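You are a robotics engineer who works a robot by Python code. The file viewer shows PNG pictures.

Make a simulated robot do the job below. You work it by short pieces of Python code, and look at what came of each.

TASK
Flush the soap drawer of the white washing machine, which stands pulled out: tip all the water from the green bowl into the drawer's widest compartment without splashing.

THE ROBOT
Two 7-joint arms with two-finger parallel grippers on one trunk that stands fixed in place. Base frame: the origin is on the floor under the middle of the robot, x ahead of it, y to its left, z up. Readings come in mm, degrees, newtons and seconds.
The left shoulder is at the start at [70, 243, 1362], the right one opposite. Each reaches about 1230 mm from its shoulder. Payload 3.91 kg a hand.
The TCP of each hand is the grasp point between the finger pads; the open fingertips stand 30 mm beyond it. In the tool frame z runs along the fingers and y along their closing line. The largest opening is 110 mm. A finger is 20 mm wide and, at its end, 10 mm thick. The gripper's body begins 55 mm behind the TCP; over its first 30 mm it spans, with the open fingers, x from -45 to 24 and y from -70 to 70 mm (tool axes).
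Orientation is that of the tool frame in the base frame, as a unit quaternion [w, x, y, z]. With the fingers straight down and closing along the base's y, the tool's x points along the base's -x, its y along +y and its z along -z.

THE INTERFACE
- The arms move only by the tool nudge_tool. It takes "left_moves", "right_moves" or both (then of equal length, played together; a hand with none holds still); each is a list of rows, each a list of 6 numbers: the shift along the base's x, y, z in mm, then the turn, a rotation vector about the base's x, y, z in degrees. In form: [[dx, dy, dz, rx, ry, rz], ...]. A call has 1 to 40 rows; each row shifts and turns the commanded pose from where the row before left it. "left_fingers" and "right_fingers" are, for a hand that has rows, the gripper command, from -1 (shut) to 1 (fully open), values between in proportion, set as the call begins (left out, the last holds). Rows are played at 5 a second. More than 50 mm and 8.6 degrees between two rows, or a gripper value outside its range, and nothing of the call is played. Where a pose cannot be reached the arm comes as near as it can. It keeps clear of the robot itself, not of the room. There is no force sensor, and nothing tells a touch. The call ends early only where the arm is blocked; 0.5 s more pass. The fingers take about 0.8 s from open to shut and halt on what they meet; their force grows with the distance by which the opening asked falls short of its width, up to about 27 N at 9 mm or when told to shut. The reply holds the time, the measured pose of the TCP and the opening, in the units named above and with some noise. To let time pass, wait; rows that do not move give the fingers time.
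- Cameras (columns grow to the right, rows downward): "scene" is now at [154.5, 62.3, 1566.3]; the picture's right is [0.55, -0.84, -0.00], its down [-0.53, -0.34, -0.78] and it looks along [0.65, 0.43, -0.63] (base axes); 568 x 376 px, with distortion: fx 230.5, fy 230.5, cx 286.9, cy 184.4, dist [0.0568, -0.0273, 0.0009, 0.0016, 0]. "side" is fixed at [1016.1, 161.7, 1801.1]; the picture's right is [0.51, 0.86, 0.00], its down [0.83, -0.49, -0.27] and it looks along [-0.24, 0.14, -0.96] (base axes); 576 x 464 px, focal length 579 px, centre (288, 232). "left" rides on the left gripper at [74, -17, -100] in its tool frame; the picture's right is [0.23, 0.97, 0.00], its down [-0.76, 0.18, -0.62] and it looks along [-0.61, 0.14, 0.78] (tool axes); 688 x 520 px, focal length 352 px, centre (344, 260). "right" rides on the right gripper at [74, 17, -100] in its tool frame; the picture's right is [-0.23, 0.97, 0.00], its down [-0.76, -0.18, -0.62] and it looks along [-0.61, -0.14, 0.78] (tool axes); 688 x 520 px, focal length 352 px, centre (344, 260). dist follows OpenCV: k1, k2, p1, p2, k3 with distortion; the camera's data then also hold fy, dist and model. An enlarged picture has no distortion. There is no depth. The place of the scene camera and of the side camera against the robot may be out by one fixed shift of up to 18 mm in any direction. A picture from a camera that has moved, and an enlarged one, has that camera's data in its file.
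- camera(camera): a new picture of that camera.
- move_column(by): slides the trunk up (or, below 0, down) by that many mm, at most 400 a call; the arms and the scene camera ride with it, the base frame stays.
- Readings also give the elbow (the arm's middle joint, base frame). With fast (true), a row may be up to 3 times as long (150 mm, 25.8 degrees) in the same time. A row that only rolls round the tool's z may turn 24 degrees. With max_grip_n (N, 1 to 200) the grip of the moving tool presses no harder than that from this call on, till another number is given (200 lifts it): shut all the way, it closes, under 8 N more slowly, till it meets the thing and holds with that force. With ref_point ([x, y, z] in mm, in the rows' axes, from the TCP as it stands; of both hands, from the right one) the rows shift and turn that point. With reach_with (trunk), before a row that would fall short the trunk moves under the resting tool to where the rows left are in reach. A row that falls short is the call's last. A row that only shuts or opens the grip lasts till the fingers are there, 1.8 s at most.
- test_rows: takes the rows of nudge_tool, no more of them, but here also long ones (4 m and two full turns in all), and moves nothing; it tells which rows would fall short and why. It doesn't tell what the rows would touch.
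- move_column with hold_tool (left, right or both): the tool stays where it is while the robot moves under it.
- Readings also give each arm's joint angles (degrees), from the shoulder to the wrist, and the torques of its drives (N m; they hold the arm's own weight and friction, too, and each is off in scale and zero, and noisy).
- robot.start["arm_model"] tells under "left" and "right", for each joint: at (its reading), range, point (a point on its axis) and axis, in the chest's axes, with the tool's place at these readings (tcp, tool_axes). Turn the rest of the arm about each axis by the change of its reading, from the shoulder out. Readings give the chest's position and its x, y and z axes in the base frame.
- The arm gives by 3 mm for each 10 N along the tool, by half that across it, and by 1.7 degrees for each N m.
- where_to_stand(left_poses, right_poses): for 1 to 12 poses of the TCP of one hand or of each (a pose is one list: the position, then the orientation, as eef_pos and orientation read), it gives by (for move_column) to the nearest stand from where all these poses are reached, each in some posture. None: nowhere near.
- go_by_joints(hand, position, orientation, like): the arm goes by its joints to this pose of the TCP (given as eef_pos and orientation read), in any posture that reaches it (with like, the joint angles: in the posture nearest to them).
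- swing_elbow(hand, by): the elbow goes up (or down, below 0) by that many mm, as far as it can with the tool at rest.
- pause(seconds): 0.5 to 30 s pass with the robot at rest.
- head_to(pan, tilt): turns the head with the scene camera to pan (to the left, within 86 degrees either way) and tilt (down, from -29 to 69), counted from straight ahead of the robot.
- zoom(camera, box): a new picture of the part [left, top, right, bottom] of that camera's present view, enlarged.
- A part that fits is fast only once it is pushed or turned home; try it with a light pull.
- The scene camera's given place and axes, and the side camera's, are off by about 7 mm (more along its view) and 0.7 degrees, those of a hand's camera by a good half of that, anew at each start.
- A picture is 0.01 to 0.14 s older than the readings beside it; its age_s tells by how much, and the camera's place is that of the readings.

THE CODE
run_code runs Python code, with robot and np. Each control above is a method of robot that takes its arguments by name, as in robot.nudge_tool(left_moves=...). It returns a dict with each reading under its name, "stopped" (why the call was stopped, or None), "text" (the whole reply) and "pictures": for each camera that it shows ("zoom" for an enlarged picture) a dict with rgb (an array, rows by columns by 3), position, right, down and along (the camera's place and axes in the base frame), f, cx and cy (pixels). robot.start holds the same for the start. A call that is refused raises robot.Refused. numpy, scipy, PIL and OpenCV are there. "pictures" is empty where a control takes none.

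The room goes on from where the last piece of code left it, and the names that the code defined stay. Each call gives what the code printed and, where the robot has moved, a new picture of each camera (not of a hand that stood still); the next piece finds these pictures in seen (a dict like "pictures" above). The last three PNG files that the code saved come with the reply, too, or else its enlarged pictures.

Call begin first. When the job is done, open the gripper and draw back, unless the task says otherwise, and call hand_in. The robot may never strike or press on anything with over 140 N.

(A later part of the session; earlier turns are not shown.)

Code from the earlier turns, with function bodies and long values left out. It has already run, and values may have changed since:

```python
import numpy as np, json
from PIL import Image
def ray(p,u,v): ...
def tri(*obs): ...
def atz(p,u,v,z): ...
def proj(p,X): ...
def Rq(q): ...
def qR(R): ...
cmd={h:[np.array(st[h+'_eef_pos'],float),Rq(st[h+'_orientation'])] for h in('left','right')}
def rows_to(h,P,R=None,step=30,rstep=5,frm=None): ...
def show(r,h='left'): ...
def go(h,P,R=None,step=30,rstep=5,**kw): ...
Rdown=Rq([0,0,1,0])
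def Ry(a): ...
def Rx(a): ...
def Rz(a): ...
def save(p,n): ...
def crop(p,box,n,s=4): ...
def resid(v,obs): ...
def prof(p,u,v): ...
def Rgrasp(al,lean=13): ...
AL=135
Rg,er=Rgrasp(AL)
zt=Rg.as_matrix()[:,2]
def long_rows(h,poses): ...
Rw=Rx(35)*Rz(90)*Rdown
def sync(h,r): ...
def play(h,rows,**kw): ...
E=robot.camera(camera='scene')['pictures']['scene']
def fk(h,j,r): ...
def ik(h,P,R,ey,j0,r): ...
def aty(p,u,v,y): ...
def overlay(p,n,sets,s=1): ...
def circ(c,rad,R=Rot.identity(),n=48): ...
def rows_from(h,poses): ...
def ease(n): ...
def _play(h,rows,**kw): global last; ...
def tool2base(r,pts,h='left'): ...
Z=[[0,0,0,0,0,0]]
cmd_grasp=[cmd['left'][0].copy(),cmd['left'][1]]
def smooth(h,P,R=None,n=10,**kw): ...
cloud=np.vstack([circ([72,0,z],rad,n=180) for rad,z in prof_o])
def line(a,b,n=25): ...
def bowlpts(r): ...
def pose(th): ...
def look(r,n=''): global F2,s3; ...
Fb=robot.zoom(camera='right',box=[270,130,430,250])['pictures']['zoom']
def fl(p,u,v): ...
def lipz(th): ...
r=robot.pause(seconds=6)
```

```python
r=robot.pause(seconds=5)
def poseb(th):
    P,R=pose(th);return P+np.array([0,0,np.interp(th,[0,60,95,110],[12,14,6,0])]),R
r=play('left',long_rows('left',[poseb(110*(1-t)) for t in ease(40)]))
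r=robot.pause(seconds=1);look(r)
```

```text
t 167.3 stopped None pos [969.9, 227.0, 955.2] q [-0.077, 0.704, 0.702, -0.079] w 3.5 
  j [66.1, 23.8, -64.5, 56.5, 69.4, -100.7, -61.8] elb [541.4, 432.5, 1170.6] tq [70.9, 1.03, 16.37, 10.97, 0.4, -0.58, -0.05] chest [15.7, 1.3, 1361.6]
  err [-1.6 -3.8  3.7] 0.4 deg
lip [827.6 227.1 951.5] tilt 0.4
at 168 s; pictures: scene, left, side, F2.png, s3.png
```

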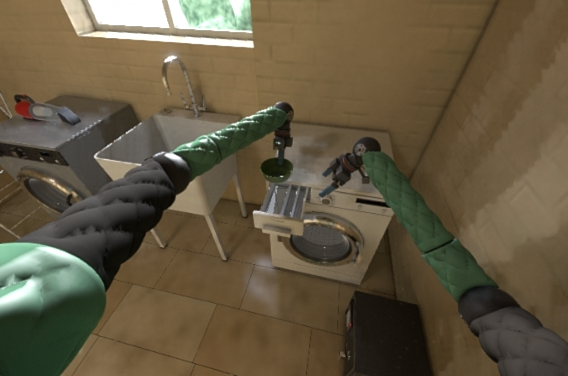

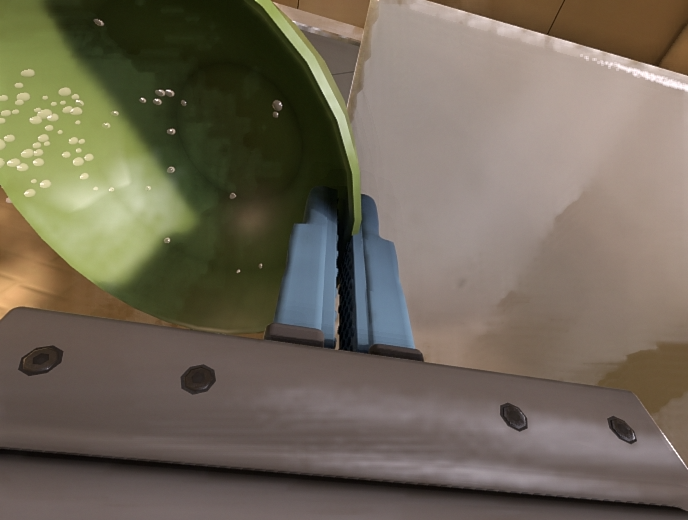

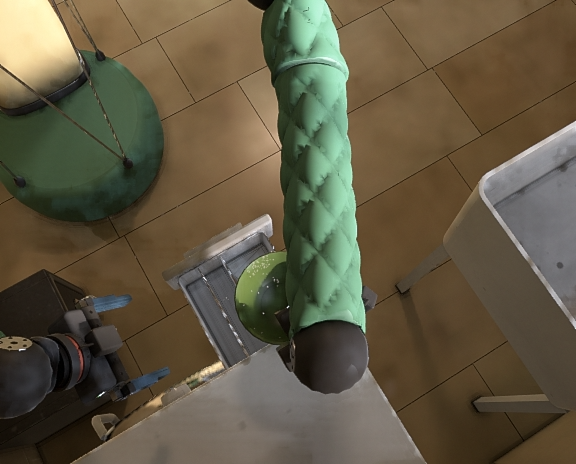

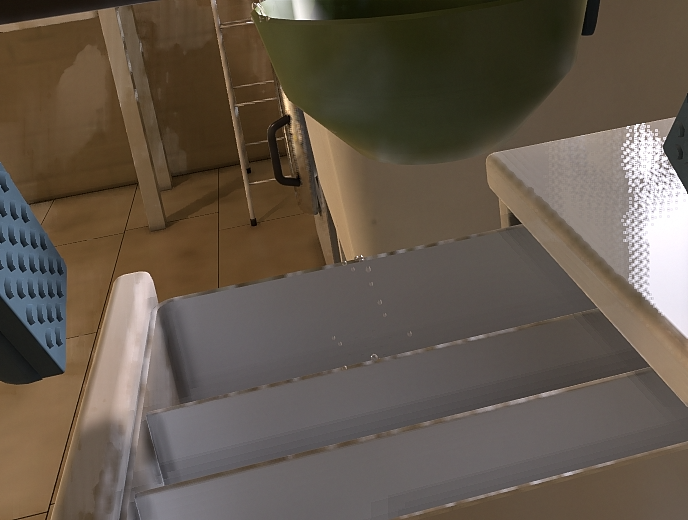

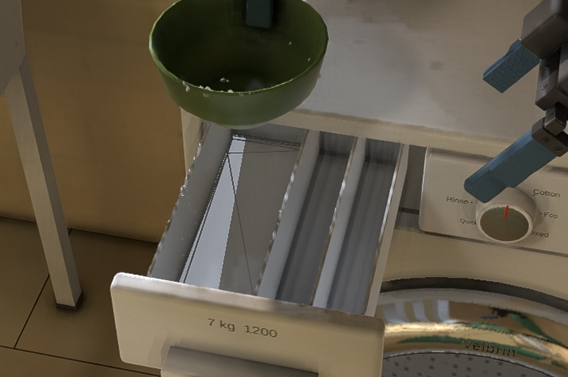

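```python
off=np.array([-1.3,-3.2,4.0])
c0=cmd['left'][0]-np.array([70.5,0,0]);c1=np.array([1054,221,948.])-off
poses=[]
for t in ease(36):
    R,e=Rgrasp(AL*t);c=c0*(1-t)+c1*t
    poses.append((c+e*70.5,R))
rows=long_rows('left',poses);print(robot.test_rows(left_moves=rows)['text'])
r=play('left',rows)
P=cmd['left'][0].copy();P[2]=cmd_grasp[0][2]+6
r=smooth('left',P,n=10)
F3=robot.zoom(camera='right',box=[60,180,330,380])['pictures']['zoom'];Image.fromarray(F3['rgb'][::-1,::-1]).save('F3.png')
```

```text
every row is in reach
t 176.0 stopped None pos [1005.5, 271.5, 948.6] q [0.044, -0.382, 0.917, -0.103] w 3.5 
  j [56.4, 27.9, -48.6, 64.5, 57.4, -83.8, 68.7] elb [493.1, 470.9, 1110.1] tq [66.71, 4.55, 16.32, 13.81, 0.53, 0.79, -0.44] chest [16.0, 0.9, 1363.4]
  err [ 0.1 -2.6  4.6] 0.3 deg
t 178.1 stopped None pos [1004.4, 270.5, 922.7] q [0.043, -0.381, 0.918, -0.103] w 3.5 
  j [55.3, 27.3, -48.7, 63.1, 56.8, -82.1, 67.8] elb [491.4, 468.1, 1102.7] tq [67.22, 3.88, 15.69, 14.42, 0.18, 0.59, -0.03] chest [15.8, 0.9, 1363.4]
  err [-1.  -3.6  4. ] 0.2 deg
at 178 s; pictures: scene, left, side, F3.png
```

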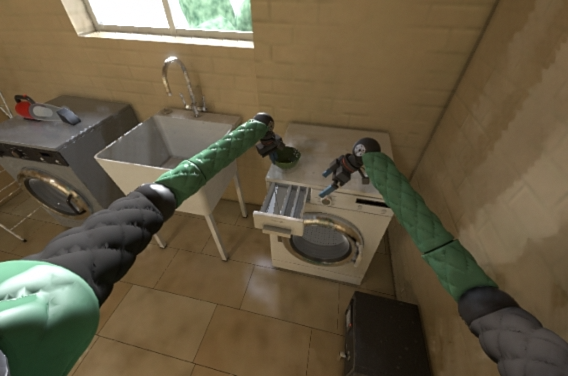

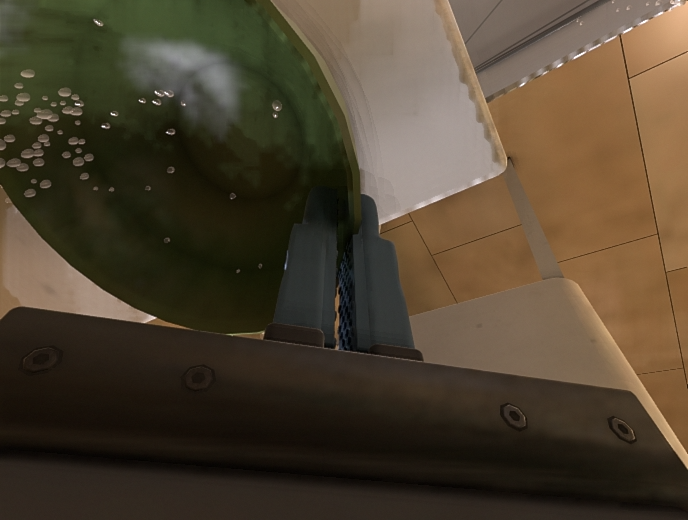

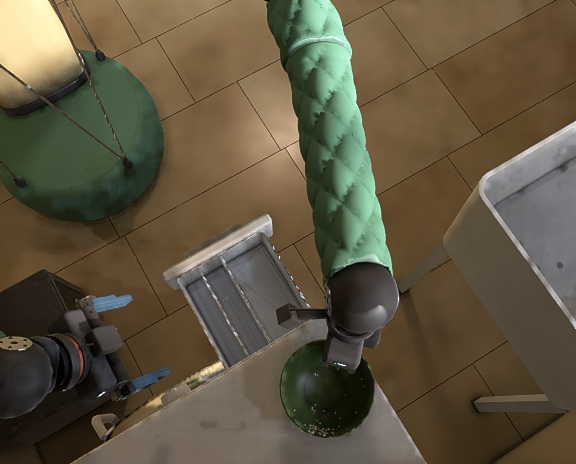

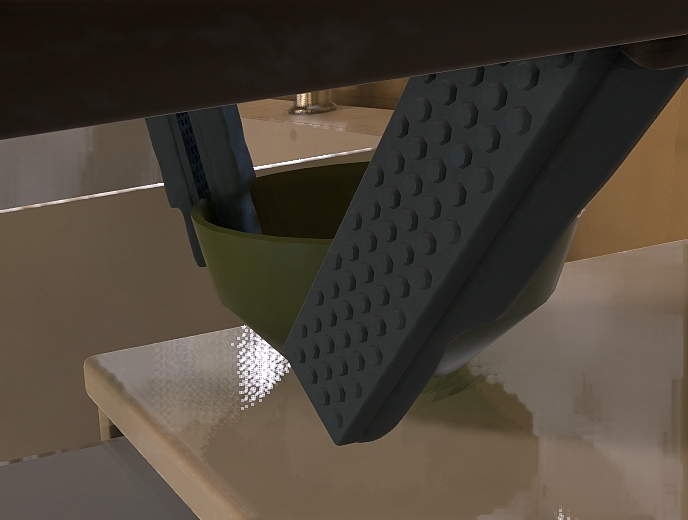

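```python
r=smooth('left',cmd['left'][0]+[0,0,-5.3],n=6)
r=play('left',Z*3,left_fingers=-0.78)
r=play('left',Z*3,left_fingers=-0.4)
r=smooth('left',cmd['left'][0]-zt*90,n=14)
r=robot.pause(seconds=1)
```

```text
t 179.7 stopped None pos [1003.6, 269.3, 918.1] q [0.043, -0.381, 0.918, -0.103] w 3.5 
  j [55.0, 27.2, -48.7, 62.9, 56.6, -81.8, 67.7] elb [489.5, 462.6, 1101.7] tq [67.3, 3.93, 15.53, 14.43, 0.24, 0.72, -0.03] chest [15.9, 0.8, 1363.4]
  err [-1.8 -4.8  4.7] 0.2 deg
t 180.9 stopped None pos [1003.3, 269.4, 918.3] q [0.043, -0.381, 0.918, -0.103] w 11.6 
  j [55.0, 27.2, -48.6, 62.9, 56.6, -81.8, 67.7] elb [489.5, 462.6, 1101.7] tq [63.05, 4.65, 14.76, 14.09, 0.14, 0.39, 0.01] chest [14.1, 1.1, 1362.9]
  err [-2.1 -4.7  4.9] 0.2 deg
t 181.9 stopped None pos [1003.8, 269.1, 918.2] q [0.043, -0.381, 0.918, -0.103] w 32.5 
  j [55.1, 27.1, -48.6, 62.7, 56.7, -81.9, 67.6] elb [486.9, 467.2, 1102.8] tq [63.4, 4.23, 14.04, 13.45, 0.15, 0.32, -0.03] chest [14.1, 1.1, 1362.9]
  err [-1.6 -5.   4.8] 0.2 deg
t 185.0 stopped None pos [989.9, 284.3, 1005.9] q [0.043, -0.381, 0.918, -0.103] w 32.5 
  j [57.5, 30.8, -47.2, 70.3, 59.1, -88.6, 70.8] elb [488.1, 495.4, 1126.4] tq [62.32, 4.58, 15.3, 13.03, 0.28, 0.38, 0.02] chest [14.9, 1.0, 1361.2]
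  err [-1.2 -4.1  4.8] 0.2 deg
at 186 s; pictures: scene, left, side
```

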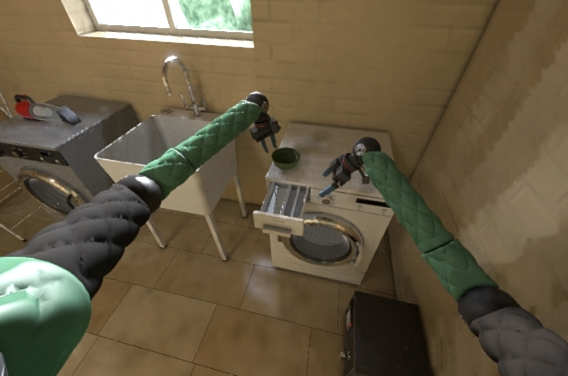

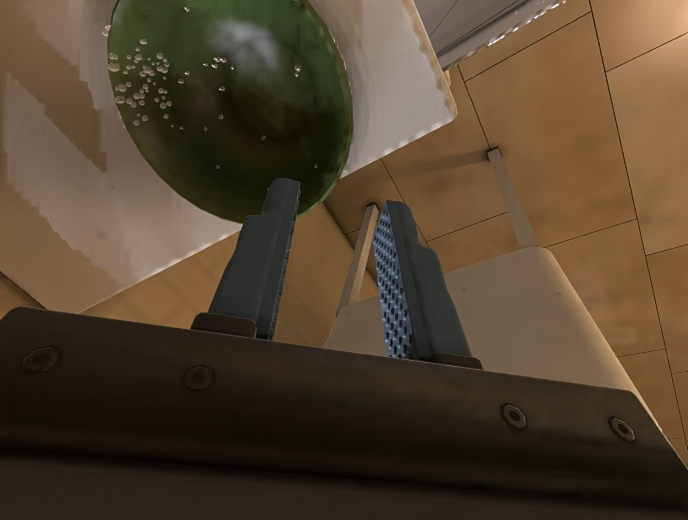

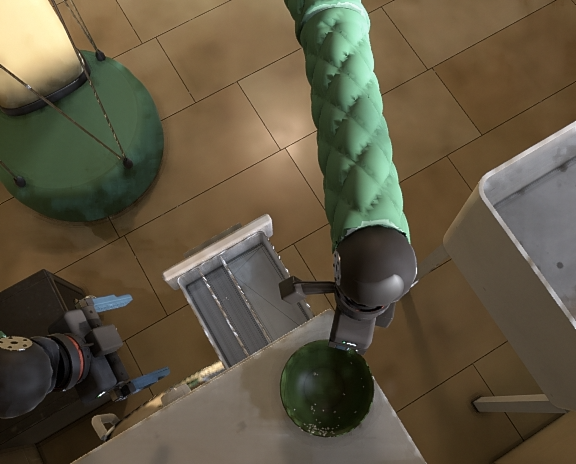

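```python
r=go('left',[940,290,1050],Rg,step=20,left_fingers=1)
r=go('left',[760,260,1040],Rdown,step=20,rstep=4)
r=robot.pause(seconds=1)
K=robot.zoom(camera='left',box=[140,40,440,280])['pictures']['zoom'];save(K,'K')
sa=robot.zoom(camera='side',box=[250,160,450,340])['pictures']['zoom'];save(sa,'sa')
sb=robot.zoom(camera='scene',box=[215,200,315,290])['pictures']['zoom'];save(sb,'sb')
```

```text
t 187.2 stopped None pos [937.0, 286.7, 1054.6] q [0.043, -0.381, 0.918, -0.103] w 109.7 
  j [56.1, 35.8, -46.0, 82.0, 61.5, -93.1, 76.6] elb [463.1, 538.6, 1130.1] tq [59.76, 5.99, 16.64, 11.36, 0.25, 0.29, -0.06] chest [14.8, 1.8, 1360.8]
  err [-3.  -3.3  4.6] 0.2 deg
t 190.1 stopped None pos [756.4, 256.6, 1044.4] q [-0.002, -0.003, 1.0, 0.002] w 109.7 
  j [52.8, 45.0, -53.5, 106.0, 66.7, -104.0, 49.9] elb [405.3, 606.0, 1135.7] tq [50.03, 6.87, 18.48, 9.58, -0.01, 0.02, -0.08] chest [12.9, 1.7, 1362.5]
  err [-3.6 -3.4  4.4] 0.5 deg
at 191 s; pictures: scene, left, side, K.png, sa.png, sb.png
```

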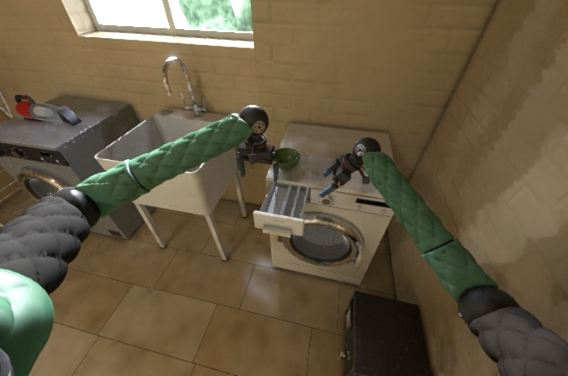

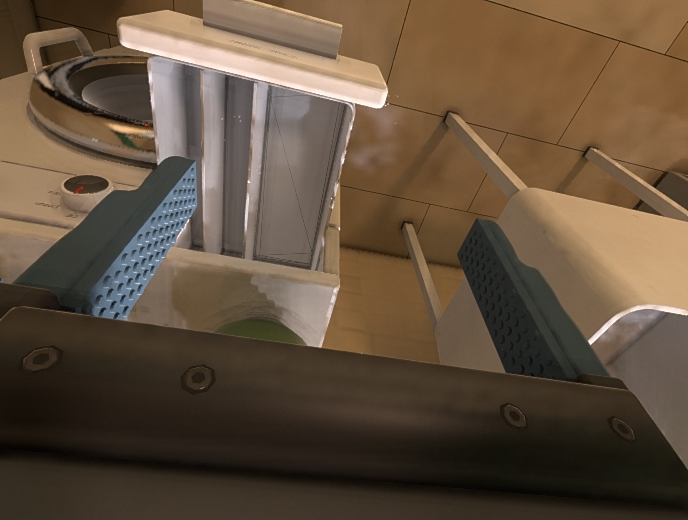

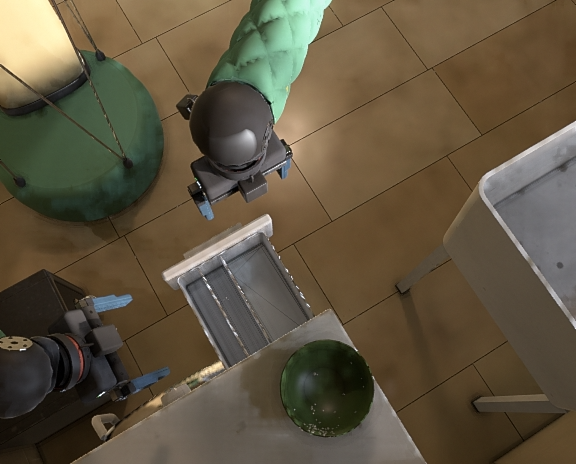

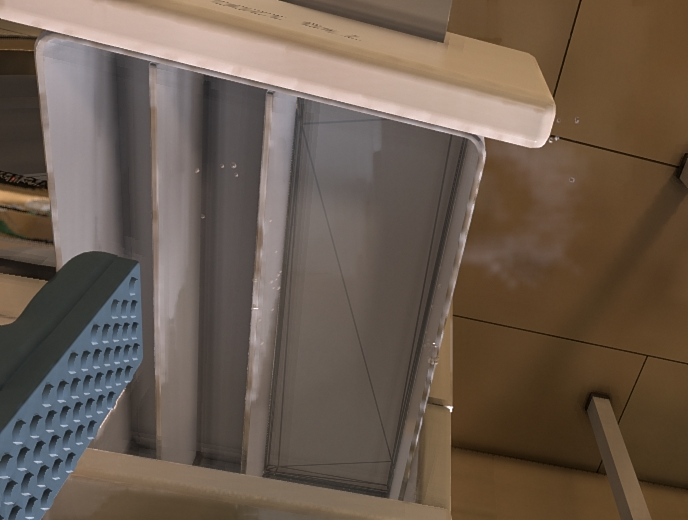

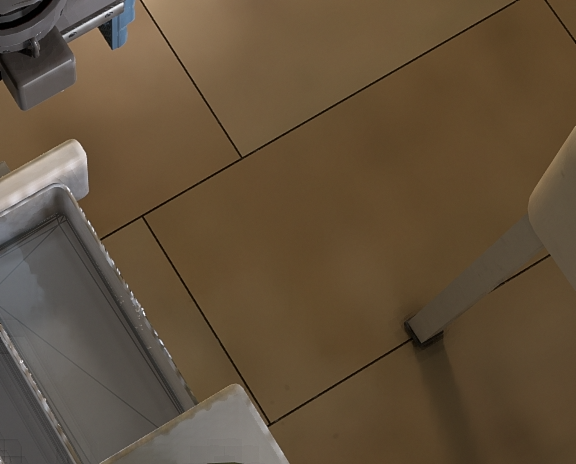

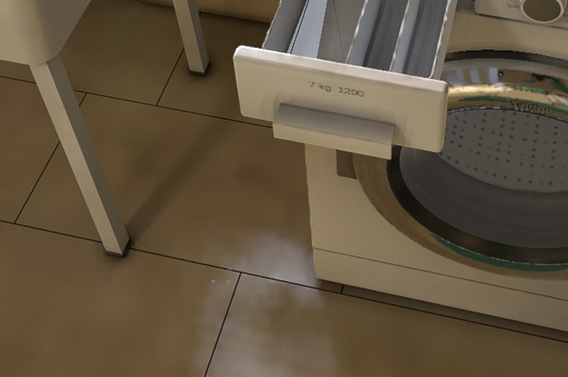

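```python
r=go('left',[710,440,1120],Rdown,step=25)
j0=np.array(r['right_joint angles'])
j,c=ik('right',np.array([830,-30,1060]),Rw,-330,j0,r);print(j,c)
ys=[fk('right',j0+(j-j0)*t,r)[2][3][1] for t in np.linspace(0,1,6)];print(ys)
assert min(ys)>-395
r=robot.go_by_joints(hand='right',position=[830,-30,1060],orientation=qR(Rw),like=[float(a) for a in j]);show(r,'right')
r=robot.pause(seconds=2)
sa=robot.zoom(camera='side',box=[150,200,420,450])['pictures']['zoom'];save(sa,'sa')
sb=robot.zoom(camera='scene',box=[245,135,395,245])['pictures']['zoom'];save(sb,'sb')
```

```text
t 193.3 stopped None pos [707.2, 434.6, 1125.6] q [-0.001, -0.002, 1.0, 0.001] w 109.7 
  j [51.5, 62.9, -45.9, 110.4, 76.7, -103.6, 39.4] elb [296.0, 711.7, 1212.1] tq [39.32, 11.44, 18.6, 5.73, -0.08, 0.05, 0.0] chest [12.3, 5.1, 1361.5]
  err [-2.8 -5.4  5.6] 0.3 deg
[  39.6   11.   -23.6   91.1   58.9 -102.4  -49.5] 4.1673177523322455e-26
[np.float64(-374.9113907309392), np.float64(-365.86241058142497), np.float64(-356.84892921587567), np.float64(-347.8690292207451), np.float64(-338.92032562970286), np.float64(-329.99999999999994)]
t 194.7 stopped stopped (right hand): the arm was blocked; the commanded pose is now the measured one pos [834.6, -20.9, 1047.6] q [0.217, -0.674, 0.675, 0.208] w 110.1 
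  j [49.5, 25.5, -46.0, 92.4, 75.5, -83.7, -41.7] elb [468.7, -452.0, 1057.6] tq [42.85, 13.21, 13.45, 12.02, 1.16, 0.59, 0.09] chest [13.1, 3.4, 1361.2]
at 197 s; pictures: scene, right, left, side, sa.png, sb.png
```

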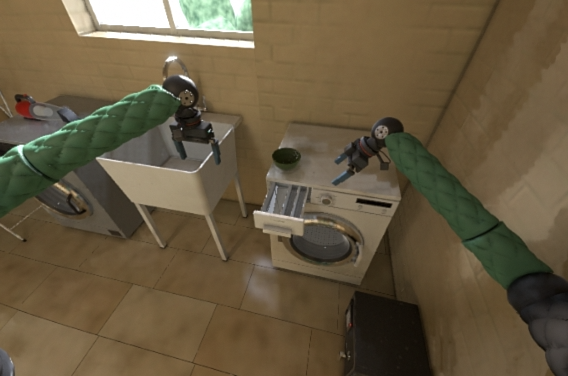

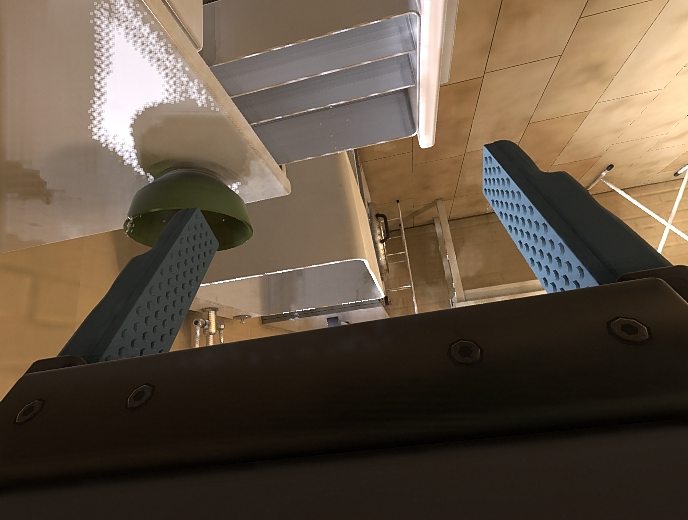

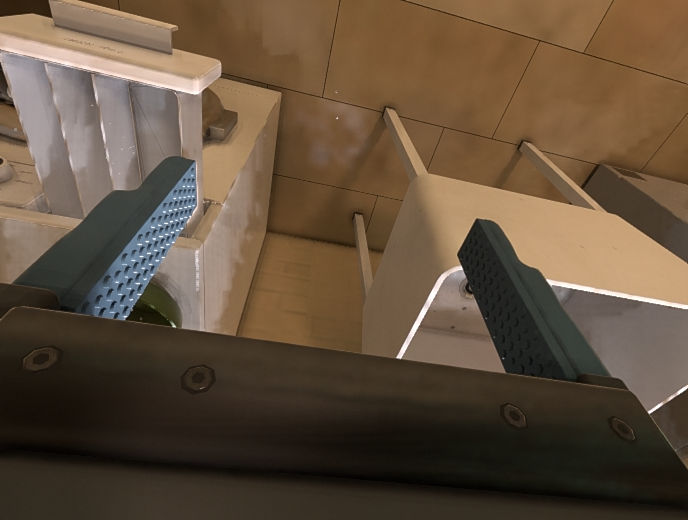

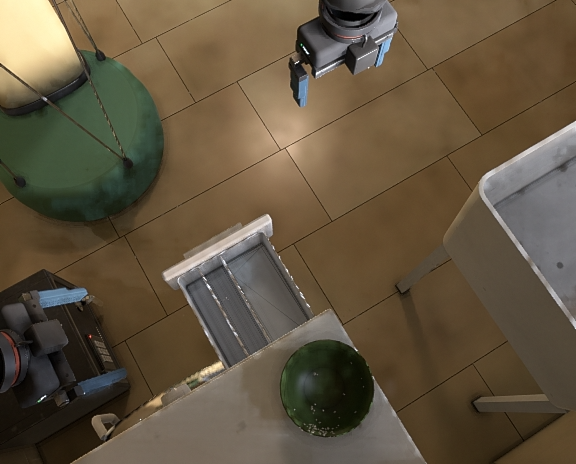

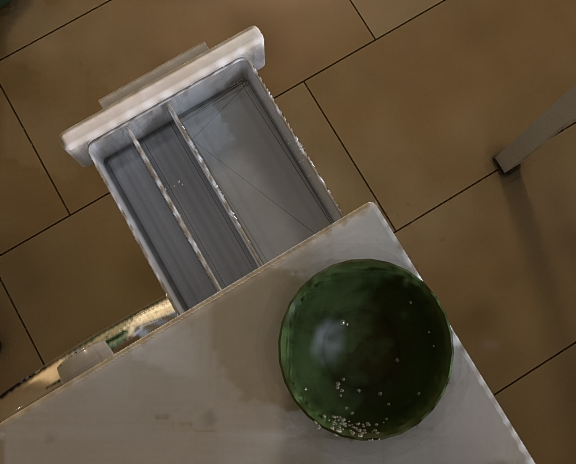

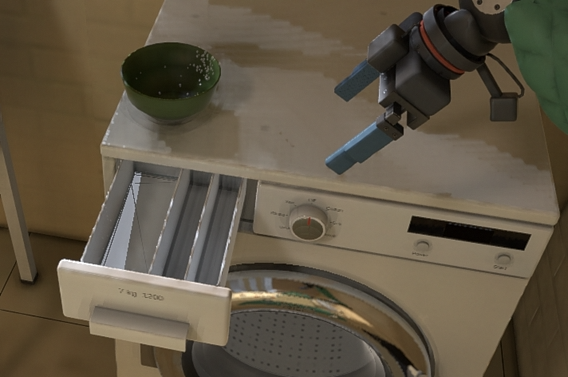

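```python
r=robot.swing_elbow(hand='right',by=-70);show(r,'right')
r=robot.head_to(pan=-45,tilt=35)
E2=robot.camera(camera='scene')['pictures']['scene']
Image.fromarray(np.vstack([E['rgb'],E2['rgb']])).resize((852,1128),Image.BICUBIC).save('E2.png')
r=robot.head_to(pan=20,tilt=40);show(r,'right')
```

```text
t 198.0 stopped None pos [835.5, -21.1, 1048.7] q [-0.217, 0.675, -0.674, -0.209] w 110.1 
  j [40.5, 14.3, -28.2, 92.4, 62.0, -97.9, -47.3] elb [437.5, -360.9, 980.5] tq [41.16, 2.32, 8.86, 13.59, 1.04, 0.8, -0.12] chest [12.1, 3.5, 1360.0]
t 201.5 stopped None pos [835.6, -20.6, 1048.7] q [-0.217, 0.675, -0.674, -0.209] w 110.1 
  j [40.6, 14.3, -28.3, 92.4, 61.9, -97.8, -47.2] elb [437.5, -360.9, 980.5] tq [42.07, 2.55, 6.91, 12.82, 1.11, 0.47, -0.21] chest [12.1, 3.6, 1360.0]
at 201 s; pictures: scene, side, E2.png
```

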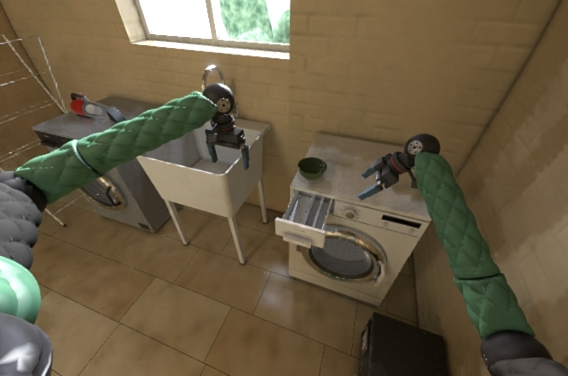

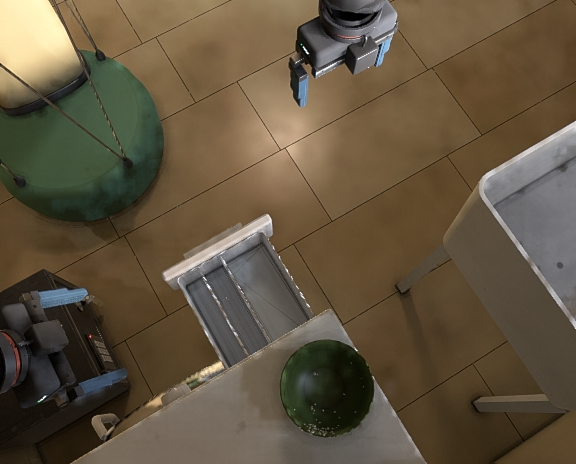

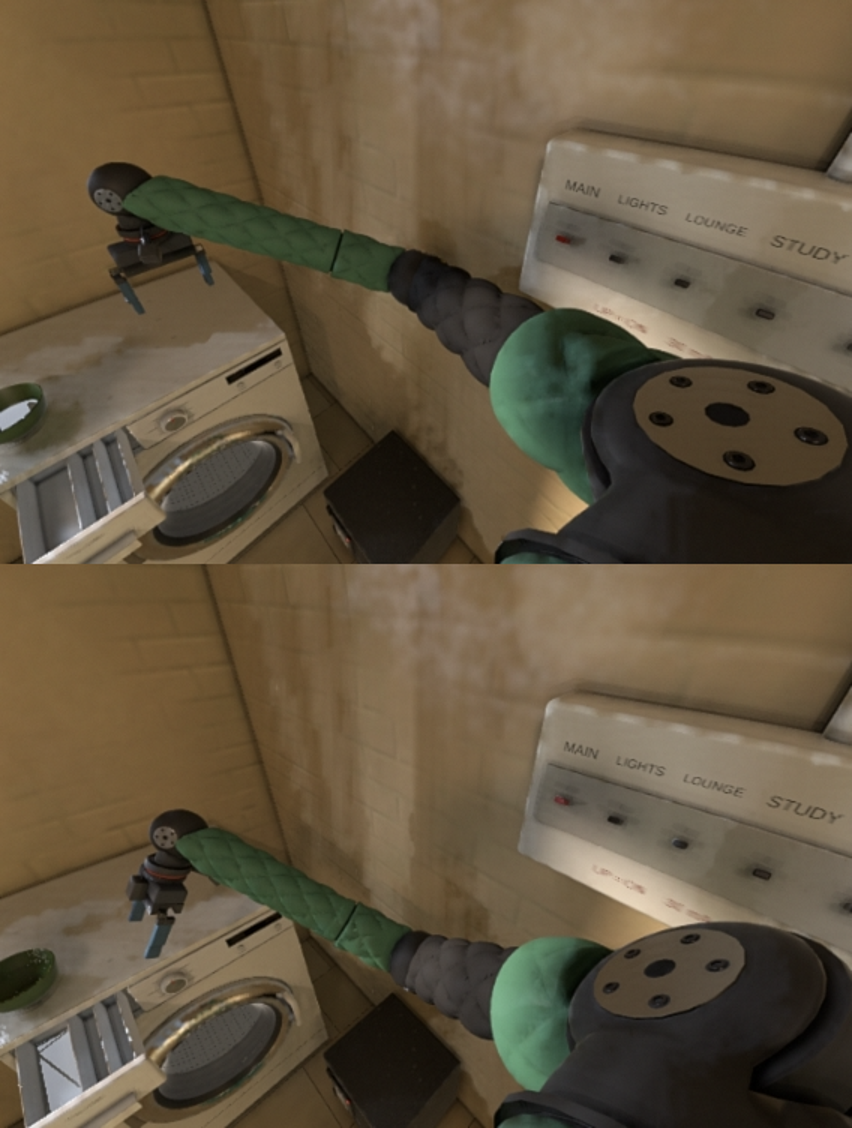

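Request:
hand_in()

```text
Handed in.
```

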